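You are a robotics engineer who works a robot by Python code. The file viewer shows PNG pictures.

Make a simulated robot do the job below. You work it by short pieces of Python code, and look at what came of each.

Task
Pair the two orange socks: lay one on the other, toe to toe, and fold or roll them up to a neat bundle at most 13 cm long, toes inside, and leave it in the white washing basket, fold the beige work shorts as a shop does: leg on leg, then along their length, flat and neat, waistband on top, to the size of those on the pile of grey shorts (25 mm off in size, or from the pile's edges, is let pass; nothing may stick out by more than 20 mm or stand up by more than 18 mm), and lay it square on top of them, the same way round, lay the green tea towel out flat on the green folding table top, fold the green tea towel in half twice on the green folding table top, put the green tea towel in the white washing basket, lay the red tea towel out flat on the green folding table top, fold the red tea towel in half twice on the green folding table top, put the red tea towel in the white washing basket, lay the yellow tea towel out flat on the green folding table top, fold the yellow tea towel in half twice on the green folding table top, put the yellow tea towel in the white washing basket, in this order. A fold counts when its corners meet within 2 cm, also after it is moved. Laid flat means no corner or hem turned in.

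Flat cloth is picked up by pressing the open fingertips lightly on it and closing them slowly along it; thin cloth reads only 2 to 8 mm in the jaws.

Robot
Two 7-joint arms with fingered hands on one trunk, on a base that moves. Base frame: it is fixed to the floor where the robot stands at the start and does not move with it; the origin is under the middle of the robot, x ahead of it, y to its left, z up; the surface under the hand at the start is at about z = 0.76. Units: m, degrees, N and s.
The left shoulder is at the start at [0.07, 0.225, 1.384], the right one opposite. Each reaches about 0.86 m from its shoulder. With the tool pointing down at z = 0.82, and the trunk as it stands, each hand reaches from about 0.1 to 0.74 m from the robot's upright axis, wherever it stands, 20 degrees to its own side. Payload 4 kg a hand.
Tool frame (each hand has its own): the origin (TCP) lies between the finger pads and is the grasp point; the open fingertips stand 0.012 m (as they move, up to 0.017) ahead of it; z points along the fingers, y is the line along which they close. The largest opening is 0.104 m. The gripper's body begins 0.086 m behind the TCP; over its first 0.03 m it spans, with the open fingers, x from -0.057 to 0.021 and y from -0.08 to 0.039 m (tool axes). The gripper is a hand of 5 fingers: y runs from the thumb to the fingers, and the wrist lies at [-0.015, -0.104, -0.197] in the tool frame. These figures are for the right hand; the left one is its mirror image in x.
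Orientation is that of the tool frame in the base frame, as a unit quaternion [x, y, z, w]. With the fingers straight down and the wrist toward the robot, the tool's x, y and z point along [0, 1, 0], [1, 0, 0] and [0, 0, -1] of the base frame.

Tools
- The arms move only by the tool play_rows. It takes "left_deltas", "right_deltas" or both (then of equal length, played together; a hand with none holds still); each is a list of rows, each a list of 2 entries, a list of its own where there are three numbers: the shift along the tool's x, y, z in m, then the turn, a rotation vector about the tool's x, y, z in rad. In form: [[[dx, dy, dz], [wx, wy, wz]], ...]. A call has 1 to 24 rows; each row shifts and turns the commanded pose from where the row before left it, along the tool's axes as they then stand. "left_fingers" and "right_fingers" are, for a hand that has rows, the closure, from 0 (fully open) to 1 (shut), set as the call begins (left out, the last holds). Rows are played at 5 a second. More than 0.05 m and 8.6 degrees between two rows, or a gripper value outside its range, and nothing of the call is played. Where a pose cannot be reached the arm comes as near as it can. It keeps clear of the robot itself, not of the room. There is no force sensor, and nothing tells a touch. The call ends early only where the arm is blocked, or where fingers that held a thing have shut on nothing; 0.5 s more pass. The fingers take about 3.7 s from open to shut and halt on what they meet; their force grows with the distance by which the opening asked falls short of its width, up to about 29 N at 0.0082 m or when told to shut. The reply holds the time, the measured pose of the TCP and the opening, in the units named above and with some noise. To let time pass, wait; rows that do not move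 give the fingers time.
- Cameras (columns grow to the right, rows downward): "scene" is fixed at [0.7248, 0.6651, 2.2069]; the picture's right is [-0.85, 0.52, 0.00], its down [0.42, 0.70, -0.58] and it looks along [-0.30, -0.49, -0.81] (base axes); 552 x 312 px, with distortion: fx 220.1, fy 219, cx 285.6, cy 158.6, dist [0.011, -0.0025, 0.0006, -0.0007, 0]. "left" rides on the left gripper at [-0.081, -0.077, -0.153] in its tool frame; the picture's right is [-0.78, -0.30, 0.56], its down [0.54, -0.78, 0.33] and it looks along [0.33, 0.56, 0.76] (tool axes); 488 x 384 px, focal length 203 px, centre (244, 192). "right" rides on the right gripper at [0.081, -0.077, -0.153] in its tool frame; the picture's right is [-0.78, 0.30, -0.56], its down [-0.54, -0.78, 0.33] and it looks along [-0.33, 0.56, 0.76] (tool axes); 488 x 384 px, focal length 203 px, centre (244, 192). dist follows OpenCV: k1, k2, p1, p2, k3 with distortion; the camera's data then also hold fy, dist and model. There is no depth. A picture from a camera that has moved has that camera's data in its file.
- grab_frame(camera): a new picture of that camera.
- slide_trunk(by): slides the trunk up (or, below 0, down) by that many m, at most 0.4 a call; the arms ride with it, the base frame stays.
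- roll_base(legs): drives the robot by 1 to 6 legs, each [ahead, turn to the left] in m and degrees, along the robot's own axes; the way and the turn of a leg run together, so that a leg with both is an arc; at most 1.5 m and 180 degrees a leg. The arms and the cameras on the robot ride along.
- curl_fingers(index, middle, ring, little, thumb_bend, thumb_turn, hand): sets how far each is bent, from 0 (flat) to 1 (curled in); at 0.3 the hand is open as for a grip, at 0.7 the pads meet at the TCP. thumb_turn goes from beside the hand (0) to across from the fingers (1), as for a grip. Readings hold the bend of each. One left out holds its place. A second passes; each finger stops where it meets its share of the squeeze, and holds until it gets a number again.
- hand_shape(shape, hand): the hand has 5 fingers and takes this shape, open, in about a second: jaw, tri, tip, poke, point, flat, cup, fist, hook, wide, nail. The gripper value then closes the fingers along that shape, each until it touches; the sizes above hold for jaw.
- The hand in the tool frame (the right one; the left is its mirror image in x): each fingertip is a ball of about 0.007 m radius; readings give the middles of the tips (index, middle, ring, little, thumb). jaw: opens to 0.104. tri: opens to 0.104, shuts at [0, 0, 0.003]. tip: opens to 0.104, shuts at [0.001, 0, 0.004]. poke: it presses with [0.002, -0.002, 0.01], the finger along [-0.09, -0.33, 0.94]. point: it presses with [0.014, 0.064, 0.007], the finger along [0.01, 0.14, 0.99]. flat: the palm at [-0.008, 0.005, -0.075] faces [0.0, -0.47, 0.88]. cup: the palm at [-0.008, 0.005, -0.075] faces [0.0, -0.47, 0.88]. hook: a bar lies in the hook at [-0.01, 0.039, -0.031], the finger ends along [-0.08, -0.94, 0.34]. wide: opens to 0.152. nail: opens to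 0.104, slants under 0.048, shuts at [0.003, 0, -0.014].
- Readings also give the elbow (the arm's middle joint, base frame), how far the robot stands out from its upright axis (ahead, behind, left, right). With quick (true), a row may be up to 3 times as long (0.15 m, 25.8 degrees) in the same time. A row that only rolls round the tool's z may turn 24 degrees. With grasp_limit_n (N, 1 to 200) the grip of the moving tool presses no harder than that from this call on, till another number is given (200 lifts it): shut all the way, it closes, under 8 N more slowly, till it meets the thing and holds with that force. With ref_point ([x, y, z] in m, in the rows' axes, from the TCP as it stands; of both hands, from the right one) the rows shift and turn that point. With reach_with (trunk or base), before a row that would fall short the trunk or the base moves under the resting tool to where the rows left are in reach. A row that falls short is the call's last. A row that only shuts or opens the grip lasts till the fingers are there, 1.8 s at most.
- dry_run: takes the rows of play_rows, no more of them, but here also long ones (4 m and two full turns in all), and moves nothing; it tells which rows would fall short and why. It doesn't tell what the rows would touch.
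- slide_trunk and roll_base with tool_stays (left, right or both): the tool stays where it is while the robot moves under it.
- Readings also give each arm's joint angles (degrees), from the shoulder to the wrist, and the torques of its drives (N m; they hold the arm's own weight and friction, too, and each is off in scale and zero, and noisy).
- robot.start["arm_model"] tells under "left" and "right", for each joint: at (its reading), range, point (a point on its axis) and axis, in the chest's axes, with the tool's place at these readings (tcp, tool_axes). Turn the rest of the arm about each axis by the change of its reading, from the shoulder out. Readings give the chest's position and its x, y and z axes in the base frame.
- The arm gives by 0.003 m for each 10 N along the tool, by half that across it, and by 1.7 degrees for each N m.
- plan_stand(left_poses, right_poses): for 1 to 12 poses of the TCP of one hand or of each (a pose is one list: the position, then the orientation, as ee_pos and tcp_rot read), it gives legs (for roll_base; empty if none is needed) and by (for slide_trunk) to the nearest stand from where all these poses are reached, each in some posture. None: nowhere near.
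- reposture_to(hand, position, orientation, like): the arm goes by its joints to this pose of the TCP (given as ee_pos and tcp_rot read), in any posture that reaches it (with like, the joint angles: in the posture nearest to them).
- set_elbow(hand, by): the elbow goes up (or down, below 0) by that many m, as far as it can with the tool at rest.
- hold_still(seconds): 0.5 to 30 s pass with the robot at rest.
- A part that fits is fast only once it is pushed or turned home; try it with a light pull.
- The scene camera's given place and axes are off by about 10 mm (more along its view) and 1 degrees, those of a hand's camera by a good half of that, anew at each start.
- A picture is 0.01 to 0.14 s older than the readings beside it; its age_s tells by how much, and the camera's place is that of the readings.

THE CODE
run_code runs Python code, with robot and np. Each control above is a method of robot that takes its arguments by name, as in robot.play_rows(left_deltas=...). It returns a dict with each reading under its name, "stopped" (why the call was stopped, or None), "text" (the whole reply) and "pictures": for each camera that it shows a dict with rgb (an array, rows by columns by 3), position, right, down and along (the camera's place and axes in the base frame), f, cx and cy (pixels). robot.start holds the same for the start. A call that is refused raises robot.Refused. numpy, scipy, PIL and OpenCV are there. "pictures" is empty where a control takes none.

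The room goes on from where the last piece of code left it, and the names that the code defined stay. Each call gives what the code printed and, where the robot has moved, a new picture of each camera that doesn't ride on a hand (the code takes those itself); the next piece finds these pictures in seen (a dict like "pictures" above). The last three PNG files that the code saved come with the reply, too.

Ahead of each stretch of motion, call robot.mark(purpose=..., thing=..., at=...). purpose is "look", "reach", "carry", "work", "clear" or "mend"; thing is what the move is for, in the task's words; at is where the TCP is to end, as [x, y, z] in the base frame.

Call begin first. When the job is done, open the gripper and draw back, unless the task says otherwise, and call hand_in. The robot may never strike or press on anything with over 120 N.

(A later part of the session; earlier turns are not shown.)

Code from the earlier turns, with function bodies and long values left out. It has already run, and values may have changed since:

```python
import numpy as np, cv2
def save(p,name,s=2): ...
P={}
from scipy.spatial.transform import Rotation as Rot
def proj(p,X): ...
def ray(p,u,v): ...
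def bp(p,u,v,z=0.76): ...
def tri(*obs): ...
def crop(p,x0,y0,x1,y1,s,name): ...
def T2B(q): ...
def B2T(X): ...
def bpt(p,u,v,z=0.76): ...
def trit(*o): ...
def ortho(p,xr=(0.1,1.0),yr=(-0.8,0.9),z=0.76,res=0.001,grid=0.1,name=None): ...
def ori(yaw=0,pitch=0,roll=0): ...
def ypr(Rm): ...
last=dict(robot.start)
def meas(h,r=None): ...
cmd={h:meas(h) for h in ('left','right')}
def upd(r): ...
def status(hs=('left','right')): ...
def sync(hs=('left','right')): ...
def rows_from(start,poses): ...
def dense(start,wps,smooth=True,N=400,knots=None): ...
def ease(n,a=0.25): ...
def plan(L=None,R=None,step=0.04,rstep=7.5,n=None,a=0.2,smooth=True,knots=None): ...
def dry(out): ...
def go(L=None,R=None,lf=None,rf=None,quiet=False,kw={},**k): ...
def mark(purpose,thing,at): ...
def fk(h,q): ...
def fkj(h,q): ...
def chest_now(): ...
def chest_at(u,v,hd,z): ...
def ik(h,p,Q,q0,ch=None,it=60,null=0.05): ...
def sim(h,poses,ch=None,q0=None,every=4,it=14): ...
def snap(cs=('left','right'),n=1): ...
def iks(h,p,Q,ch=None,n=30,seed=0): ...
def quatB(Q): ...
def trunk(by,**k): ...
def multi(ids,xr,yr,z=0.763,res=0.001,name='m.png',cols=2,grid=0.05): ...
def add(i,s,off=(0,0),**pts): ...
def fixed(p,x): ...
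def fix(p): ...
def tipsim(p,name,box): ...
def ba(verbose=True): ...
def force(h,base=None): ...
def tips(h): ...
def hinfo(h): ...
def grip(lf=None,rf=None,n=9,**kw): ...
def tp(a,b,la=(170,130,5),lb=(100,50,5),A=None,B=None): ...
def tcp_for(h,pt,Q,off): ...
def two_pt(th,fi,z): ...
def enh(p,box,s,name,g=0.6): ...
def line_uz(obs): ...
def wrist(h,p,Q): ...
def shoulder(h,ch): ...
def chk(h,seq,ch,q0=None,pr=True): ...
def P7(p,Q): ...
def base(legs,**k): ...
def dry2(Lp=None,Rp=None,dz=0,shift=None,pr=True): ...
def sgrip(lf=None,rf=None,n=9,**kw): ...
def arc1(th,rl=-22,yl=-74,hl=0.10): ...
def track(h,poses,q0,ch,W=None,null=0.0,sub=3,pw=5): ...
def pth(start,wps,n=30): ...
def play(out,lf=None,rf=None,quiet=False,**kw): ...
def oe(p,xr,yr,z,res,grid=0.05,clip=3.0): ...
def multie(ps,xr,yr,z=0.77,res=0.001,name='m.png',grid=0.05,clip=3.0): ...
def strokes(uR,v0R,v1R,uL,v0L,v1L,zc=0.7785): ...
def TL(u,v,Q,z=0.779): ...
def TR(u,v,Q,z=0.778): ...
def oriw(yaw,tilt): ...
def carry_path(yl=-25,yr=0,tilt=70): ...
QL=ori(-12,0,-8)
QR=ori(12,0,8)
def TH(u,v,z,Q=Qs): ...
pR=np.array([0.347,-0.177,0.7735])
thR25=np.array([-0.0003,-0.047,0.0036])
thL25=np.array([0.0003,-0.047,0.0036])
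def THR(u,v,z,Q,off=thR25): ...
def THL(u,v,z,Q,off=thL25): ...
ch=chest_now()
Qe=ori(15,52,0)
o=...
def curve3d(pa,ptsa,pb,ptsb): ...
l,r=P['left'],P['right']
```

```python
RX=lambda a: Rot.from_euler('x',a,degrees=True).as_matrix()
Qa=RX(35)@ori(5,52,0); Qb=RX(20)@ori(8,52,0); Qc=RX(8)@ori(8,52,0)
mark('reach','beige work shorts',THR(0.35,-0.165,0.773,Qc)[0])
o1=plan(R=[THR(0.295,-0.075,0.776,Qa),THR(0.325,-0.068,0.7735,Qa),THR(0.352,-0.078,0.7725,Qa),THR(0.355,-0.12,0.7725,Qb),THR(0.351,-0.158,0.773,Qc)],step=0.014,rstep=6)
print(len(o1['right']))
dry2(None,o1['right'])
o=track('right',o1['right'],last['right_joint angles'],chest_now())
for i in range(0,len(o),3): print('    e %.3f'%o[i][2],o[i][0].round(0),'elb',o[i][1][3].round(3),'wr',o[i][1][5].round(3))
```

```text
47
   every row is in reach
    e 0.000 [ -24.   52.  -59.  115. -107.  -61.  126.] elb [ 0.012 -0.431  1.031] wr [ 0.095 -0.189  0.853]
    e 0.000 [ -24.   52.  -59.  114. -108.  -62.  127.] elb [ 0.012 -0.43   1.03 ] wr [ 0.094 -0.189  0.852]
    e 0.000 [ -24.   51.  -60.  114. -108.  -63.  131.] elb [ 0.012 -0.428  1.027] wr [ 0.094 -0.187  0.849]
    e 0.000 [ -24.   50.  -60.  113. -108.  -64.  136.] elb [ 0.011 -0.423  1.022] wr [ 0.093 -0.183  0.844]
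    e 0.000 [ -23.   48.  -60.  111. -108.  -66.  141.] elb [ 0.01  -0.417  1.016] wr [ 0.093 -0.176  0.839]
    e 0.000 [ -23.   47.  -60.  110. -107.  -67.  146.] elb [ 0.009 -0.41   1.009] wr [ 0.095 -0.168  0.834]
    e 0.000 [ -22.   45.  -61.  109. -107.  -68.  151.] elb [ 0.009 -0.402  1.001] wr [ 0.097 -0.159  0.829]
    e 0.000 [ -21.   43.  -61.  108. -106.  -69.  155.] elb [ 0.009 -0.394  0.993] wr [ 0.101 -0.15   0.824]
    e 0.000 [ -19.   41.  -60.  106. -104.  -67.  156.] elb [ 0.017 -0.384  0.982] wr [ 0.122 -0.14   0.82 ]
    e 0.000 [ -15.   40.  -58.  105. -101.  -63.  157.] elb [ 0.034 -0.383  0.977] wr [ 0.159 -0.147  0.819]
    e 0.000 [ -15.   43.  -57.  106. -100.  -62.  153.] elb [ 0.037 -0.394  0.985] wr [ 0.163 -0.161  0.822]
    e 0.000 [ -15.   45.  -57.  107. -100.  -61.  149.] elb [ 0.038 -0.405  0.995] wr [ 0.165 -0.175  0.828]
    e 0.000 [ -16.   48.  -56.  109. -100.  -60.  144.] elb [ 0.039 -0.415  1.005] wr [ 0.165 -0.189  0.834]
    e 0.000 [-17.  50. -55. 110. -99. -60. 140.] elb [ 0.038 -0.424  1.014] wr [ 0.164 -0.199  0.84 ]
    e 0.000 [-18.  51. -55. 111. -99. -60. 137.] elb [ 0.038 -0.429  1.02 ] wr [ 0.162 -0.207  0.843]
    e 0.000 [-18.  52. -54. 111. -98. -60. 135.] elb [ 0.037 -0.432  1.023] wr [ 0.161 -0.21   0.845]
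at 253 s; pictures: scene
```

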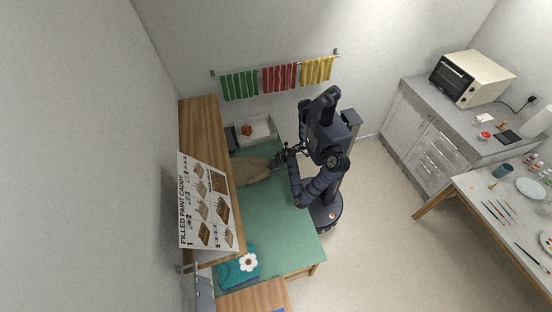

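```python
Qa=RX(30)@ori(5,50,0); Qb=RX(18)@ori(8,51,0)
for Q in (Qa,Qb,Qc):
    p,_=THR(0.352,-0.078,0.7725,Q)
    print([ (p+Q@np.array(x)).round(3).tolist() for x in ([-0.057,-0.08,-0.086],[-0.057,-0.08,-0.116],[-0.02,-0.068,-0.06],[-0.012,-0.066,-0.025],[-0.043,0.048,-0.013],[0.006,0.046,0.004])])
```

```text
[[0.267, -0.15, 0.768], [0.245, -0.161, 0.784], [0.292, -0.112, 0.781], [0.319, -0.093, 0.769], [0.404, -0.153, 0.826], [0.411, -0.104, 0.84]]
[[0.27, -0.153, 0.78], [0.247, -0.162, 0.797], [0.293, -0.112, 0.786], [0.32, -0.095, 0.771], [0.404, -0.138, 0.842], [0.409, -0.087, 0.845]]
[[0.27, -0.15, 0.792], [0.246, -0.156, 0.81], [0.292, -0.109, 0.791], [0.32, -0.095, 0.773], [0.403, -0.125, 0.852], [0.408, -0.074, 0.847]]
at 253 s; pictures: none, as the robot has not moved
```

```python
o1=plan(R=[THR(0.295,-0.075,0.777,Qa),THR(0.325,-0.068,0.7735,Qa),THR(0.353,-0.076,0.773,Qa)],n=11,knots=[0,0.5,0.75,1])
play(o1)
snap(('left','right'),2)
save(P['left'],'l.png',2); save(P['right'],'r.png',2); hinfo('right')
```

```text
right T [ 0.3809 -0.0927  0.8068] ypr [-27.3  43.6  43.4] err mm [ 0.6  0.1 -0.7] gap 0.0768 elbow [ 0.034 -0.385  0.979] q [-15.4, 41.0, -56.7, 107.8, -97.6, -59.3, 148.9]
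 t 255.9 base [0.0354, 0.0334, -14.3] chest [0.0229 0.043  1.2328] stopped None
right tips tool [[0.0054, 0.0459, 0.0041], [-0.0111, 0.046, 0.0036], [-0.0273, 0.0464, -0.0001], [-0.0434, 0.0477, -0.0132], [-0.0004, -0.0469, 0.0028]] bend [0.4, 0.4, 0.4, 0.4, 0.41, 0.98] 
   tip bottom z [0.832  0.8241 0.8183 0.818  0.7658] tau [0.63, 3.29, 1.69, 9.07, -0.89, -0.72, -0.09]
at 256 s; pictures: scene, l.png, r.png
```

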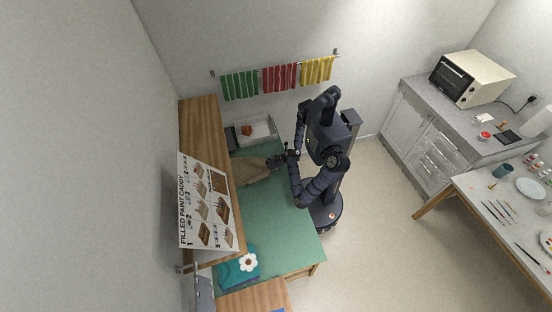

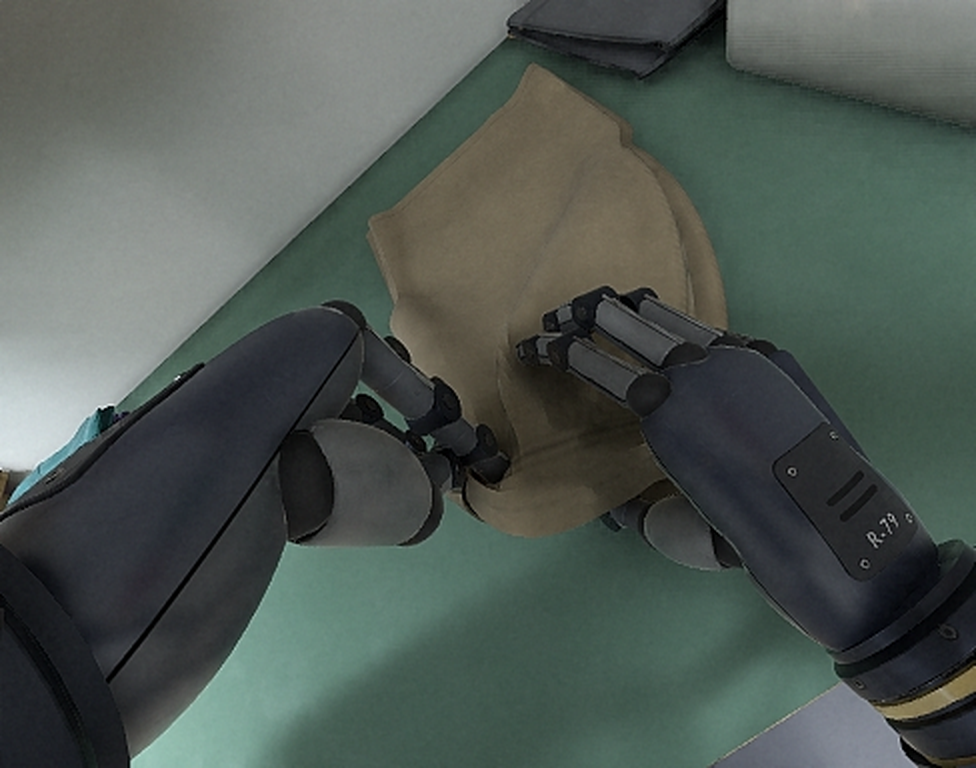

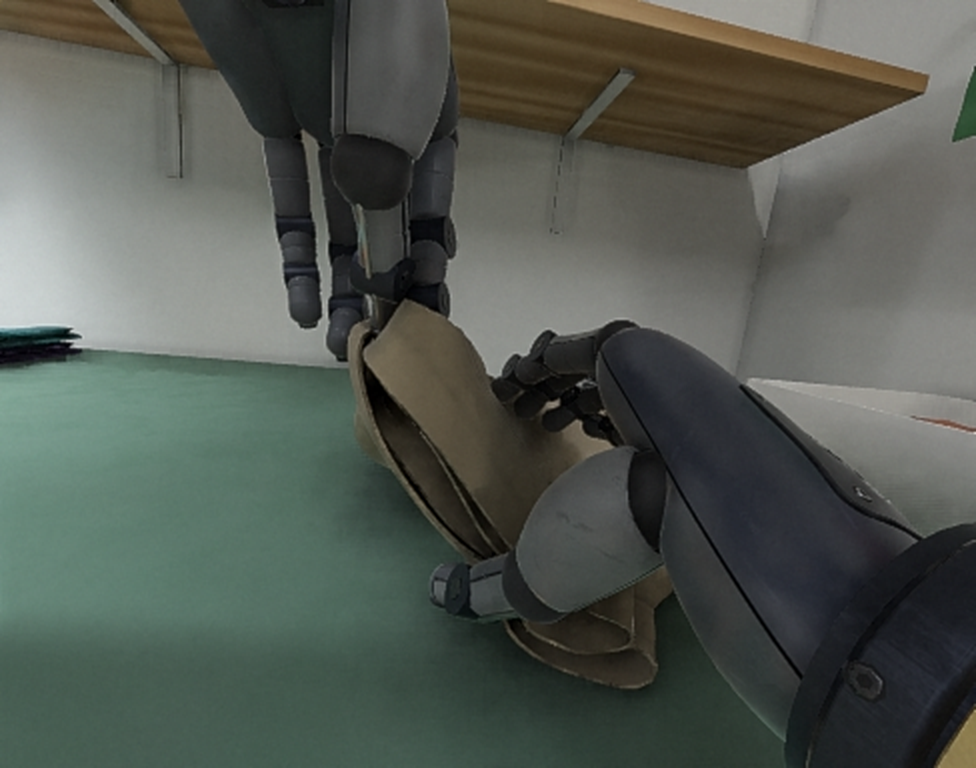

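```python
enh(P['right'],(160,130,350,355),4,'a.png')
RZ=lambda a: Rot.from_euler('z',a,degrees=True).as_matrix()
Qa2=RZ(-32)@Qa; Qb2=RZ(-24)@RX(15)@ori(5,52,0); Qc2=ori(-6,52,0)
o1=plan(R=[THR(0.354,-0.078,0.774,Qa2),THR(0.357,-0.12,0.775,Qb2),THR(0.355,-0.155,0.775,Qc2)],n=20,knots=[0,0.4,0.72,1])
dry2(None,o1['right'])
o=track('right',o1['right'],last['right_joint angles'],chest_now())
for i in range(0,len(o),3): print('    e %.3f'%o[i][2],o[i][0].round(0),'elb',o[i][1][3].round(3),'wr',o[i][1][5].round(3),'cam',(o1['right'][i][0]+o1['right'][i][1]@np.array([0.081,-0.077,-0.153])).round(3))
print(B2T(P['left']['position']))
```

```text
every row is in reach
    e 0.000 [-16.  41. -57. 108. -98. -60. 148.] elb [ 0.032 -0.384  0.978] wr [ 0.163 -0.143  0.831] cam [ 0.207 -0.053  0.875]
    e 0.000 [-19.  34. -55. 107. -97. -67. 143.] elb [ 0.014 -0.355  0.962] wr [ 0.152 -0.109  0.831] cam [ 0.21  -0.028  0.875]
    e 0.000 [-21.  24. -53. 105. -97. -77. 137.] elb [-0.006 -0.304  0.942] wr [ 0.151 -0.059  0.832] cam [0.228 0.005 0.875]
    e 0.000 [-21.  22. -51. 104. -97. -80. 131.] elb [-0.009 -0.292  0.938] wr [ 0.157 -0.051  0.834] cam [0.24  0.009 0.871]
    e 0.000 [-22.  28. -50. 108. -95. -76. 124.] elb [-0.006 -0.322  0.95 ] wr [ 0.161 -0.084  0.841] cam [ 0.241 -0.013  0.865]
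    e 0.000 [-22.  35. -50. 111. -93. -70. 118.] elb [ 0.002 -0.361  0.97 ] wr [ 0.16  -0.123  0.847] cam [ 0.231 -0.04   0.854]
    e 0.000 [-22.  40. -50. 113. -92. -66. 114.] elb [ 0.008 -0.384  0.985] wr [ 0.161 -0.148  0.853] cam [ 0.223 -0.058  0.848]
[ 0.2825 -0.0958  1.0198]
at 256 s; pictures: scene, a.png
```

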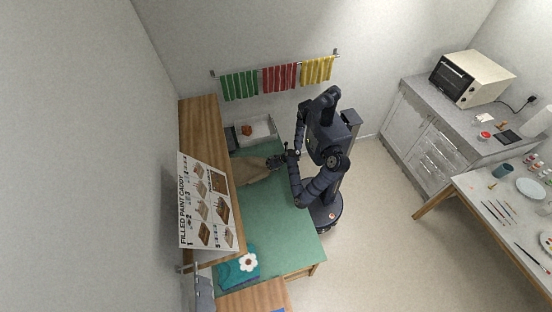

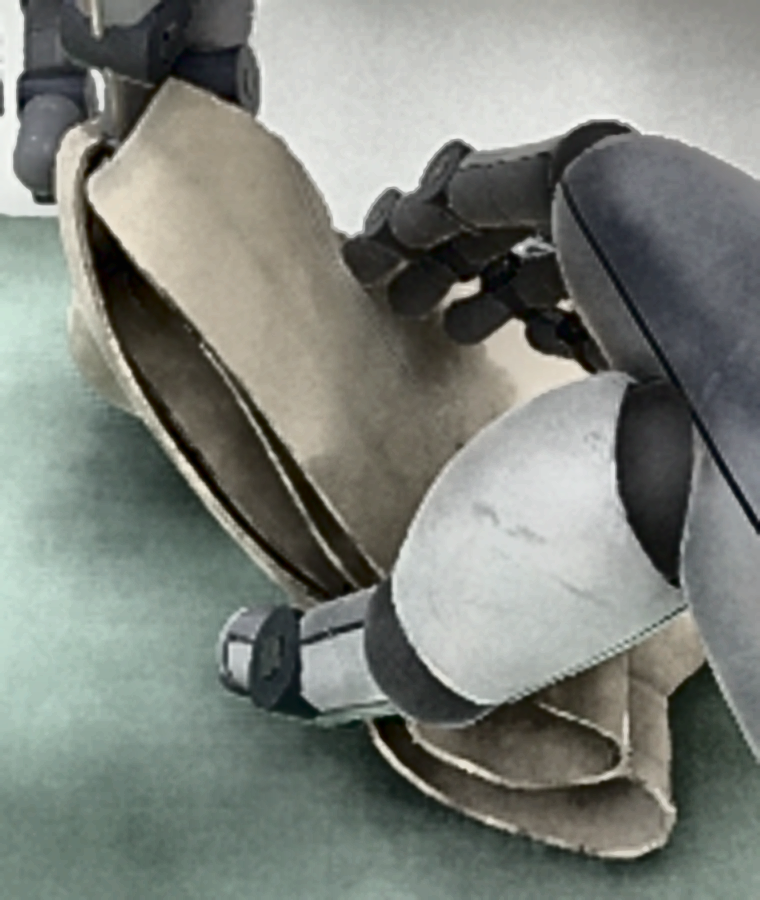

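```python
o1=plan(R=[THR(0.356,-0.078,0.774,Qa2),THR(0.360,-0.112,0.775,Qb2)],n=13,knots=[0,0.55,1])
play(o1)
snap(('left','right'),2)
save(P['left'],'l.png',2); save(P['right'],'r.png',2)
```

```text
right T [ 0.3818 -0.1297  0.8136] ypr [-37.7  50.7  23.7] err mm [ 1.2 -0.1  0. ] gap 0.0774 elbow [-0.004 -0.319  0.948] q [-21.1, 27.2, -49.5, 107.9, -94.7, -74.3, 121.5]
 t 258.8 base [0.0354, 0.0334, -14.3] chest [0.023  0.043  1.2328] stopped None
at 259 s; pictures: scene, l.png, r.png
```

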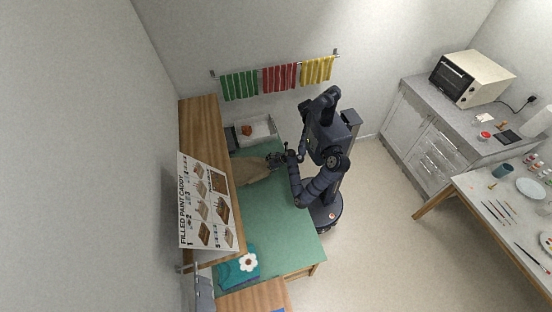

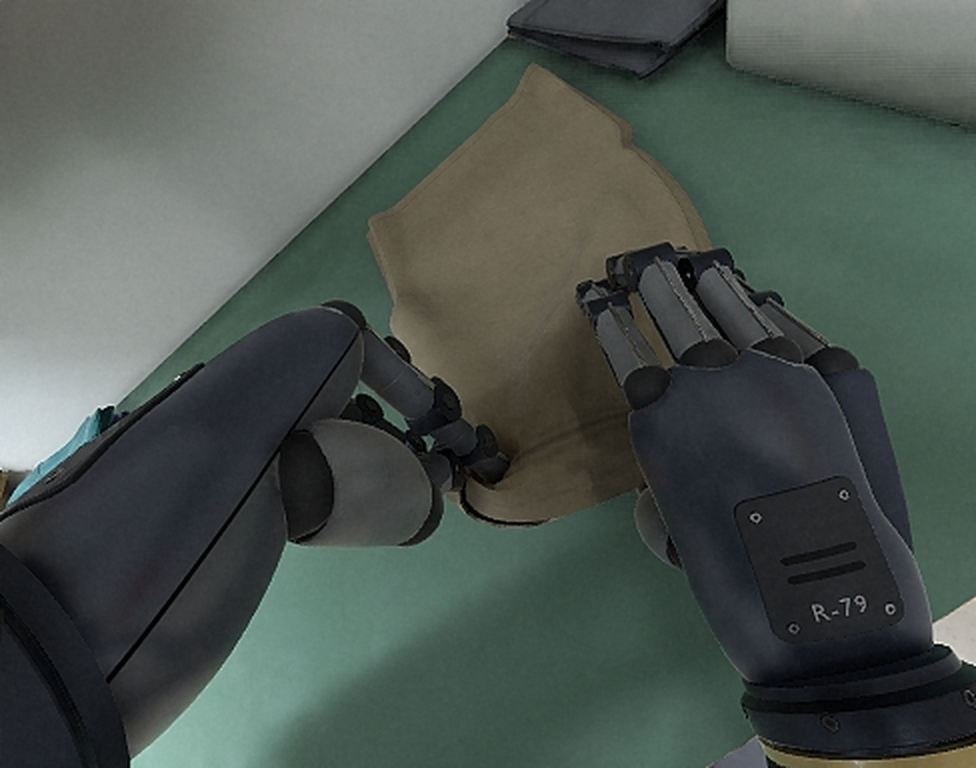

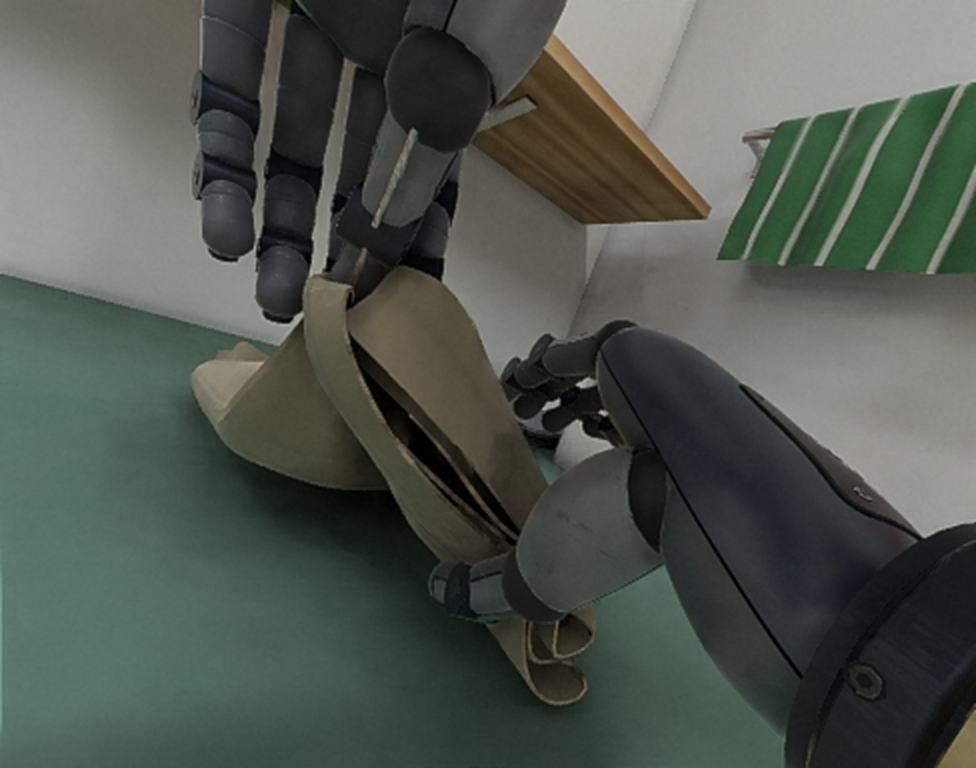

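```python
r=P['right']
print('lower corner',bpt(r,565/2,703/2,0.763),bpt(r,585/2,685/2,0.768),'upper',bpt(r,590/2,630/2,0.775),bpt(r,590/2,630/2,0.785),'edge',bpt(r,525/2,675/2,0.763))
print(tips('right').round(3))
enh(r,(170,200,330,365),5,'a.png')
```

```text
lower corner [ 0.3122 -0.1385  0.763 ] [ 0.3122 -0.1467  0.768 ] upper [ 0.3269 -0.1633  0.775 ] [ 0.3184 -0.1465  0.785 ] edge [ 0.3254 -0.1306  0.763 ]
[[ 0.41  -0.143  0.848]
 [ 0.404 -0.158  0.844]
 [ 0.396 -0.173  0.843]
 [ 0.381 -0.186  0.847]
 [ 0.36  -0.111  0.776]]
at 259 s; pictures: a.png
```

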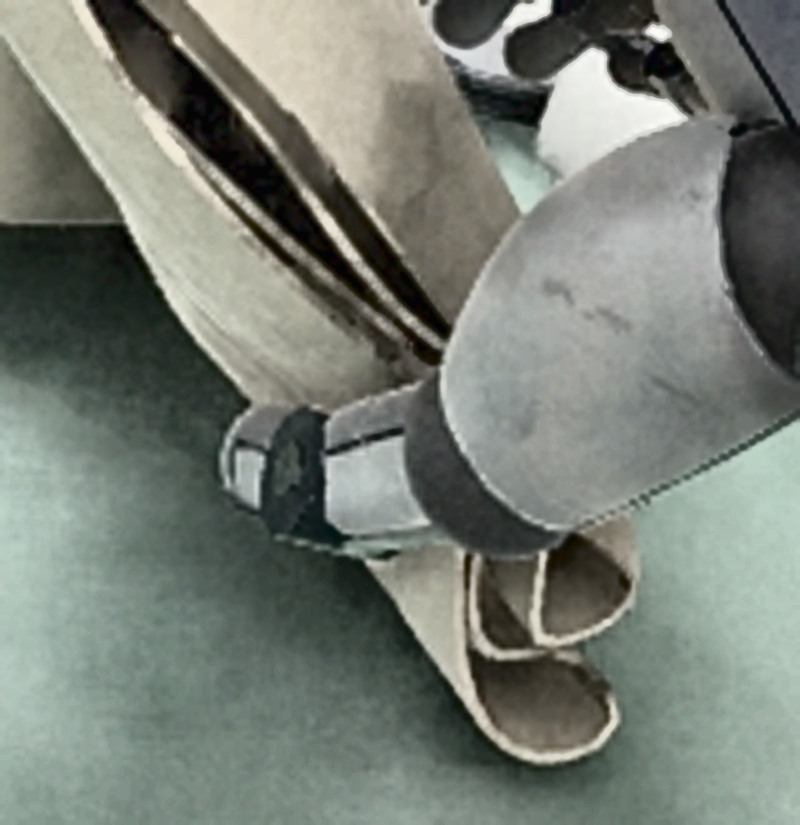

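```python
Qc3=RZ(-16)@RX(10)@ori(5,52,0)
o1=plan(R=[THR(0.359,-0.140,0.788,Qc3)],n=6)
play(o1)
snap(('left','right'),2)
save(P['left'],'l.png',2); save(P['right'],'r.png',2); enh(P['right'],(170,180,350,384),4,'a.png')
```

```text
right T [ 0.3846 -0.1512  0.8267] ypr [-24.2  51.7  16.4] err mm [ 1.8  0.1 -0.4] gap 0.077 elbow [ 0.004 -0.369  0.975] q [-21.5, 37.2, -49.3, 113.7, -91.7, -69.1, 119.5]
 t 260.4 base [0.0354, 0.0334, -14.3] chest [0.023  0.0429 1.2328] stopped None
at 260 s; pictures: scene, l.png, r.png, a.png
```

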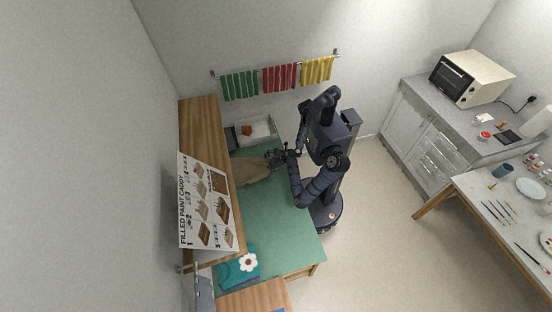

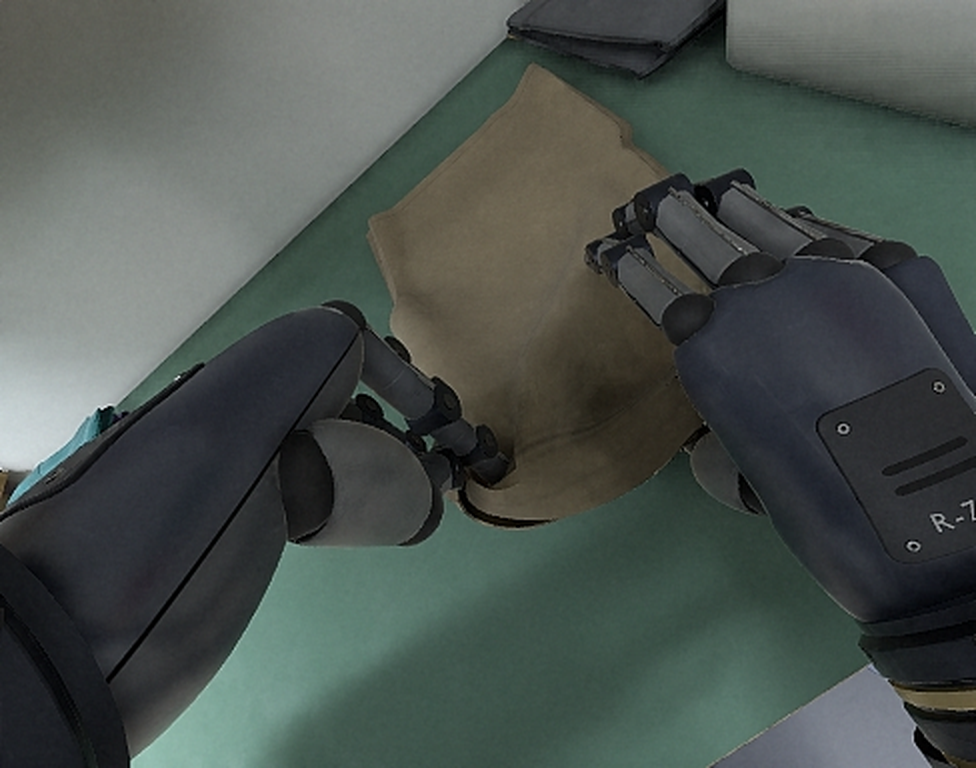

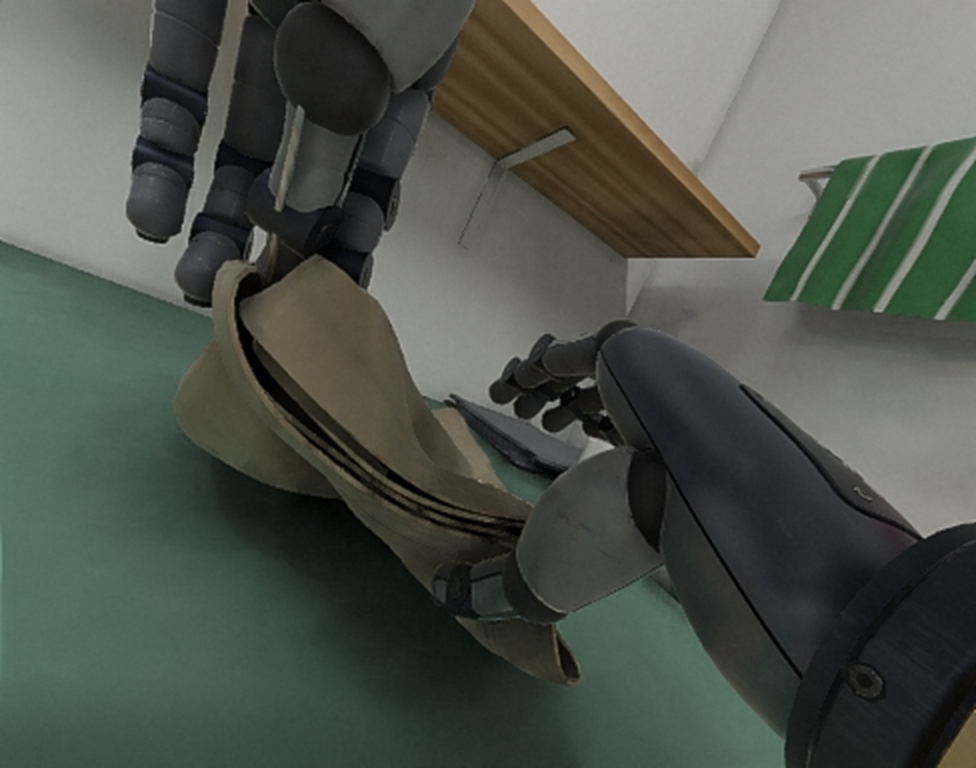

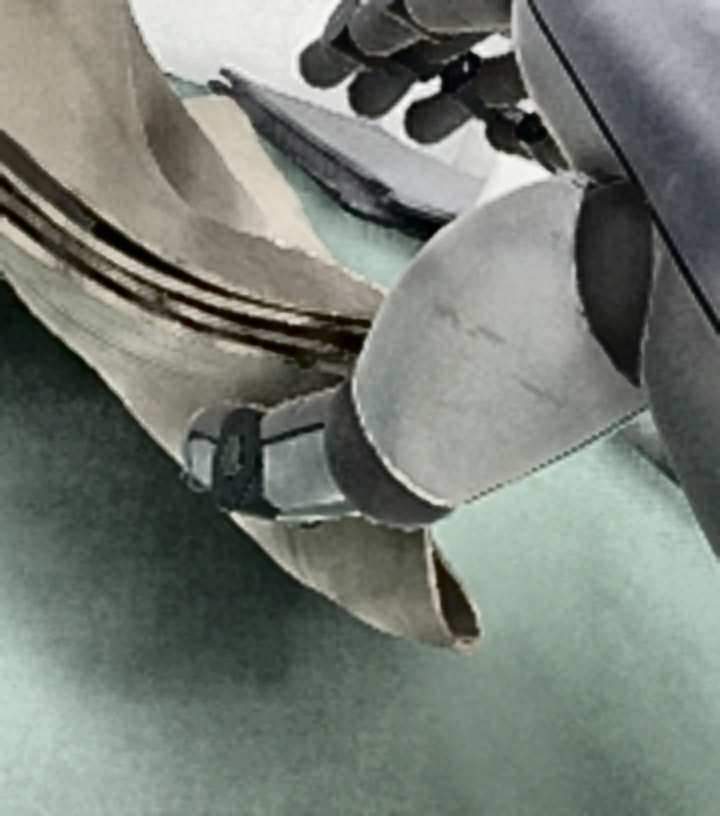

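```python
p0,Q0=cmd['right']
o=plan(R=[(p0+[-0.006,-0.016,-0.004],ori(-6,52,0))],n=14)
try: play(o,rf=1.0)
except RuntimeError as e: print(e)
hinfo('right')
snap(('left','right'),2)
save(P['left'],'l.png',2); save(P['right'],'r.png',2)
```

```text
right T [ 0.3785 -0.1671  0.8228] ypr [-6.3 52.   0.1] err mm [ 1.7  0.2 -0.3] gap 0.0 elbow [ 0.008 -0.395  0.995] q [-22.5, 42.9, -49.0, 115.1, -91.4, -66.0, 113.4]
 t 263.7 base [0.0354, 0.0334, -14.3] chest [0.023  0.043  1.2328] stopped None
right tips tool [[0.0063, 0.0036, 0.0038], [-0.0116, 0.0037, 0.0056], [-0.0285, 0.0004, 0.0004], [-0.0427, 0.0025, -0.0114], [0.0, -0.0129, 0.0039]] bend [0.69, 0.7, 0.72, 0.72, 0.7, 1.0] 
   tip bottom z [0.8163 0.8153 0.8158 0.8248 0.8032] tau [-0.21, 3.52, 1.64, 9.3, -1.06, -0.59, 0.05]
at 264 s; pictures: scene, l.png, r.png
```

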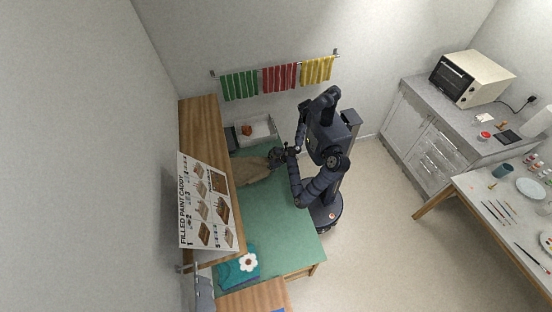

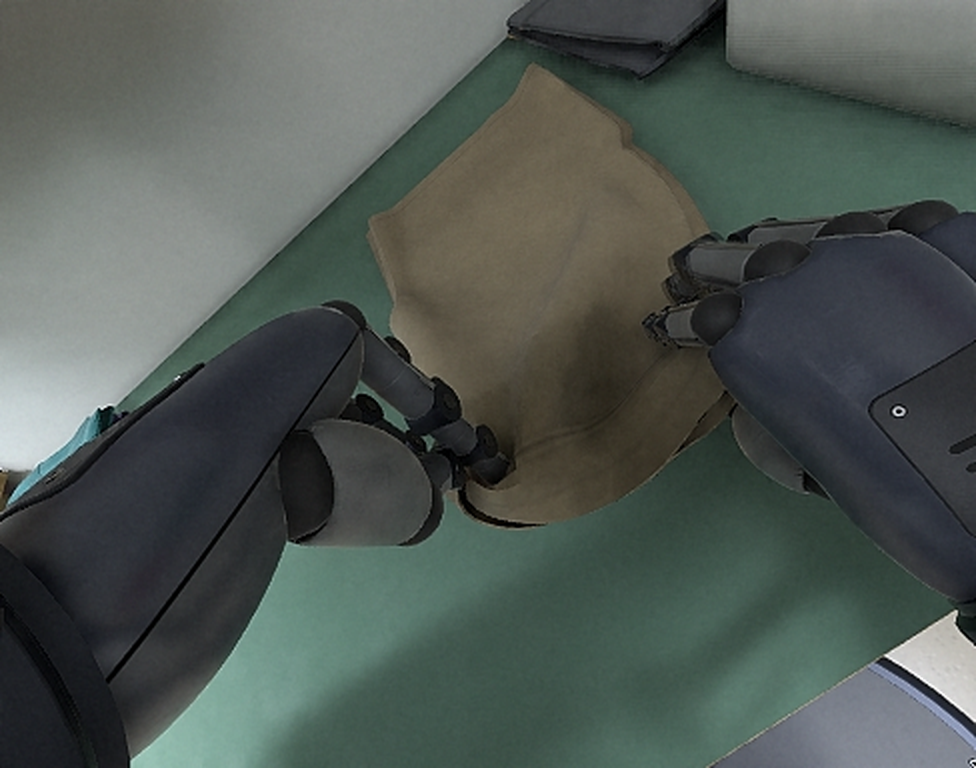

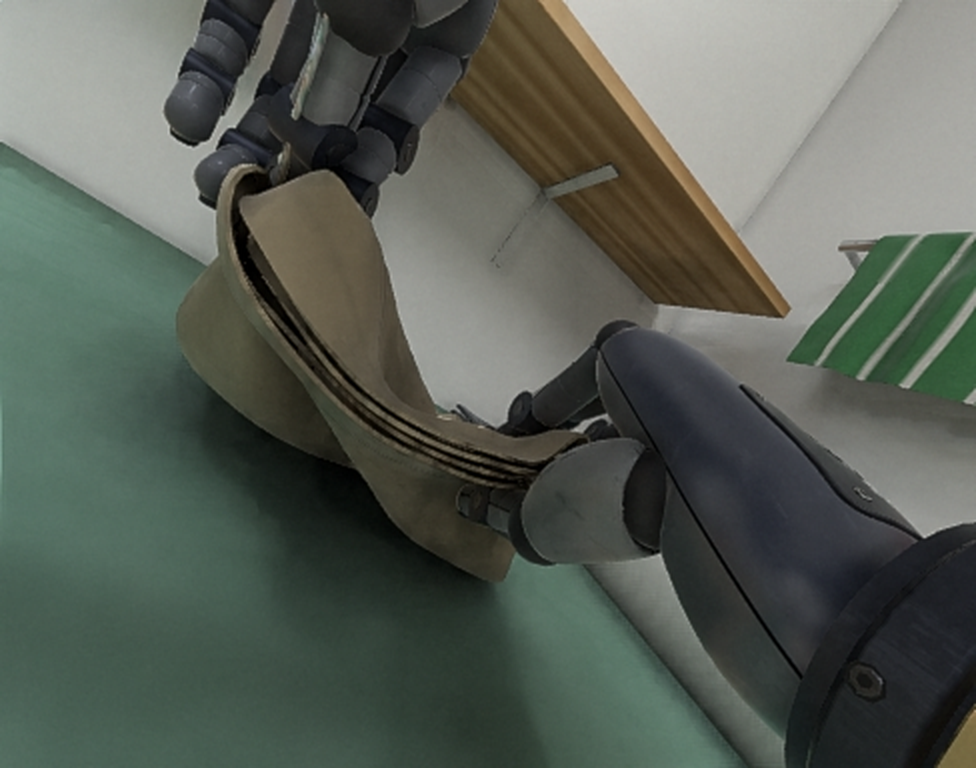

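```python
QL1=ori(-15,10,-8); QR1=ori(12,28,6)
o1=plan(L=[([0.40,-0.042,0.895],ori(-13,4,-8)),([0.465,-0.035,0.93],QL1)],R=[([0.405,-0.17,0.885],ori(3,42,3)),([0.465,-0.169,0.93],QR1)],step=0.02,rstep=5)
print(len(o1['left'])); dry(o1)
ch0=chest_now()
qs={}
for h in ('left','right'):
    o=track(h,o1[h],last[h+'_joint angles'],ch0); qs[h]=o[-1][0]; print(h,o[-1][0].round(0),o[-1][1][3].round(3),o[-1][2])
ch1=chest_at(ch0[0][0]+0.17,ch0[0][1],0,ch0[0][2])
QL2=ori(-18,0,-8); QR2=ori(12,-5,7)
L2=pth((np.array([0.635,-0.035,0.93]),QL1),[([0.705,-0.035,0.875],ori(-17,4,-8)),([0.755,-0.035,0.80],QL2),([0.762,-0.035,0.785],QL2)],20)
R2=pth((np.array([0.635,-0.169,0.93]),QR1),[([0.705,-0.169,0.875],ori(12,10,7)),([0.755,-0.169,0.80],QR2),([0.762,-0.169,0.785],QR2)],20)
for h,pp in (('left',L2),('right',R2)):
    o=track(h,pp,qs[h],ch1); print(h,o[-1][0].round(0),'elb',o[-1][1][3].round(3),'vmin',min(x[1][3][1] for x in o).round(3),'err',max(x[2] for x in o))
dry2([(np.array([0.635,-0.035,0.93]),QL1)]+L2,[(np.array([0.635,-0.169,0.93]),QR1)]+R2,shift=ch1)
```

```text
10
every row is in reach
left fingertips at the last pose, as now bent (base frame): [[0.437, -0.153, 0.928], [0.473, -0.155, 0.93], [0.465, -0.129, 0.927], [0.473, -0.116, 0.938], [0.457, -0.145, 0.936]]
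right fingertips at the last pose, as now bent (base frame): [[0.415, -0.272, 0.928], [0.416, -0.286, 0.927], [0.411, -0.306, 0.927], [0.407, -0.322, 0.938], [0.402, -0.277, 0.921]]
left [ 48.  16. -76. 118.  10. -86.  73.] [0.335 0.341 1.02 ] 7.089706089738794e-13
right [  4.  71. -42. 136. -13. -41.  81.] [ 0.116 -0.49   1.115] 1.0861460084198508e-10
left [ 49.   9. -76.  73.  25. -54.  55.] elb [0.515 0.3   1.022] vmin 0.3 err 6.752439803151925e-11
right [ 42.  44. -62.  87.  46. -49.  34.] elb [ 0.435 -0.398  1.052] vmin -0.488 err 4.160750058213826e-10
   every row is in reach
at 264 s; pictures: scene
```

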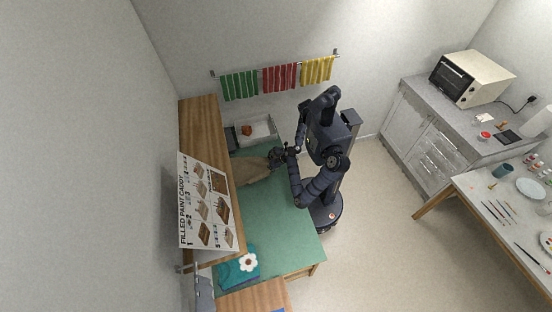

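```python
mark('work','beige work shorts',[0.762,-0.169,0.785])
o1=plan(L=[([0.40,-0.042,0.895],ori(-13,4,-8)),([0.465,-0.035,0.93],QL1)],R=[([0.405,-0.17,0.885],ori(3,42,3)),([0.465,-0.169,0.93],QR1)],n=12)
play(o1)
snap(('left','right'),1); save(P['right'],'a.png',2)
base([[0.17,0]])
snap(('left','right'),2)
save(P['left'],'l.png',2); save(P['right'],'r.png',2)
```

```text
left T [ 0.4668 -0.0357  0.9302] ypr [-14.7   9.9  -8.2] err mm [ 1.8 -0.7  0.2] gap 0.0068 elbow [0.333 0.339 1.018] q [47.2, 15.8, -75.5, 117.9, 9.8, -86.3, 72.3]
right T [ 0.4666 -0.1673  0.9304] ypr [12.3 27.9  5.9] err mm [1.6 1.7 0.4] gap 0.0 elbow [ 0.117 -0.489  1.113] q [4.7, 70.6, -41.6, 136.1, -11.9, -41.2, 79.8]
 t 266.7 base [0.0354, 0.0334, -14.3] chest [0.023  0.043  1.2337] stopped None
left T [ 0.6355 -0.0361  0.9307] ypr [-14.7  10.   -8.2] err mm [0. 0. 0.] gap 0.0068 elbow [0.503 0.339 1.018] q [47.2, 15.8, -75.5, 117.9, 9.8, -86.3, 72.3]
right T [ 0.6352 -0.1677  0.9307] ypr [12.3 28.   5.9] err mm [0. 0. 0.] gap 0.0 elbow [ 0.287 -0.489  1.113] q [4.7, 70.6, -41.6, 136.1, -11.9, -41.1, 79.8]
 t 268.9 base [0.1983, -0.0083, -14.4] chest [0.1915 0.0428 1.2337] stopped None
base T [0.1942 0.0409] -0.09999999999999964
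at 269 s; pictures: scene, a.png, l.png, r.png
```

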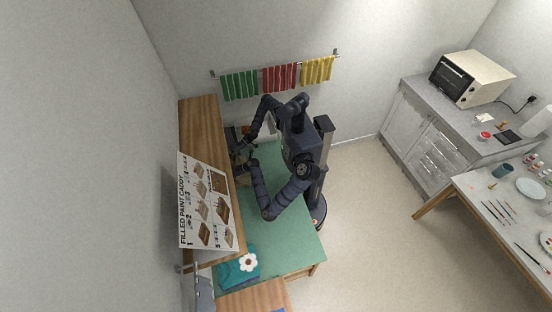

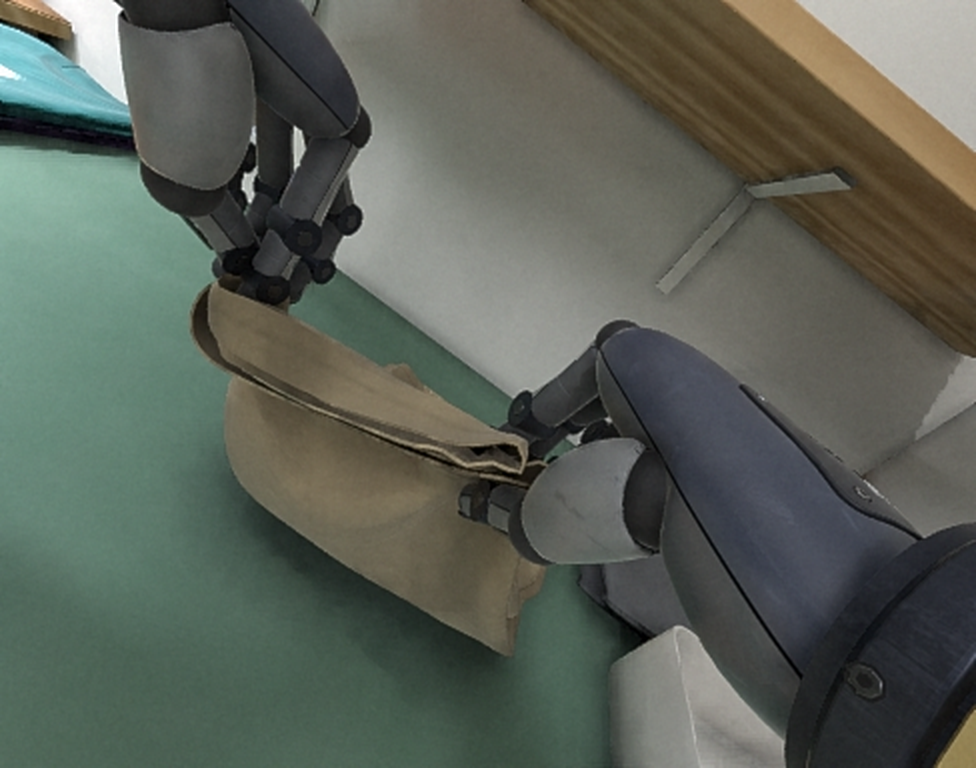

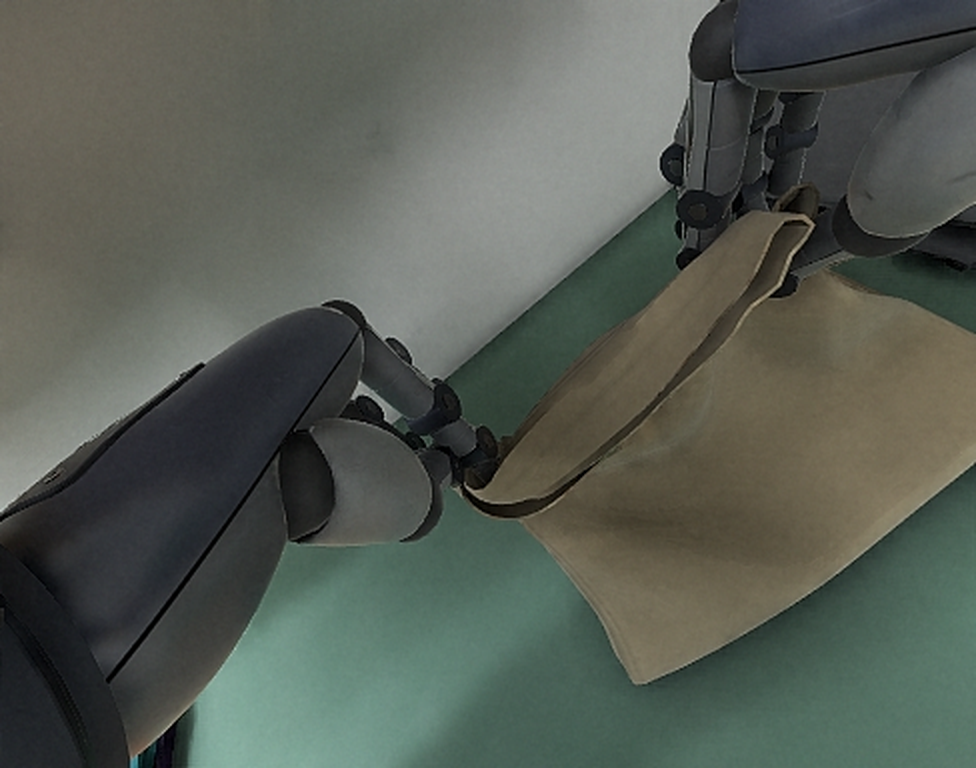

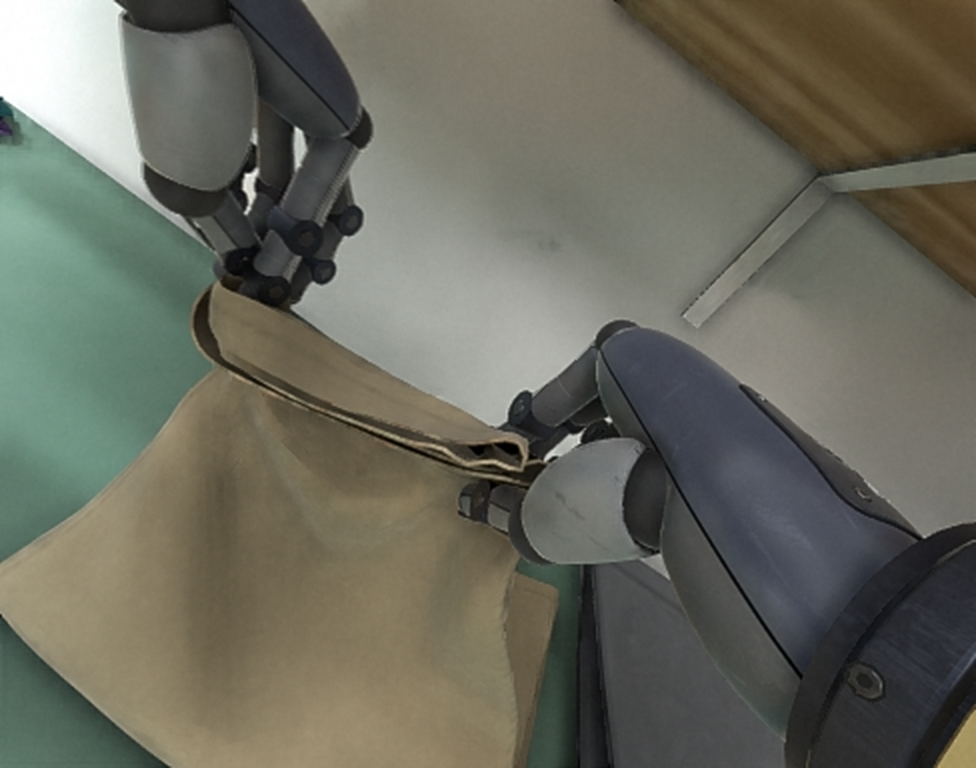

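```python
snap(('left','right'),5)
l,r=P['left'],P['right']
enh(l,(310,70,440,190),7,'a.png'); enh(r,(200,190,310,290),8,'b.png'); enh(r,(85,115,185,205),8,'c.png')
print('inner corner',trit((l,405,111),(r,262,222)))
print(tips('right').round(3),tips('left').round(3))
print('crease L',bpt(l,319,342,0.765),bpt(r,0,300,0.765),'crease',bpt(l,420,285,0.765),bpt(l,487,232,0.765), 'hem',bpt(r,278,295,0.77))
```

```text
inner corner (array([ 0.5954, -0.1588,  0.9755]), [0.0013, 0.0013])
[[ 0.639 -0.16   0.929]
 [ 0.643 -0.177  0.927]
 [ 0.643 -0.195  0.928]
 [ 0.643 -0.211  0.938]
 [ 0.626 -0.168  0.921]] [[ 0.629 -0.041  0.93 ]
 [ 0.666 -0.033  0.931]
 [ 0.651 -0.012  0.928]
 [ 0.656  0.004  0.938]
 [ 0.649 -0.031  0.937]]
crease L [ 0.5677 -0.0114  0.765 ] [ 0.5669 -0.0243  0.765 ] crease [ 0.5527 -0.1408  0.765 ] [ 0.5533 -0.2319  0.765 ] hem [ 0.7715 -0.3252  0.77  ]
at 269 s; pictures: a.png, b.png, c.png
```

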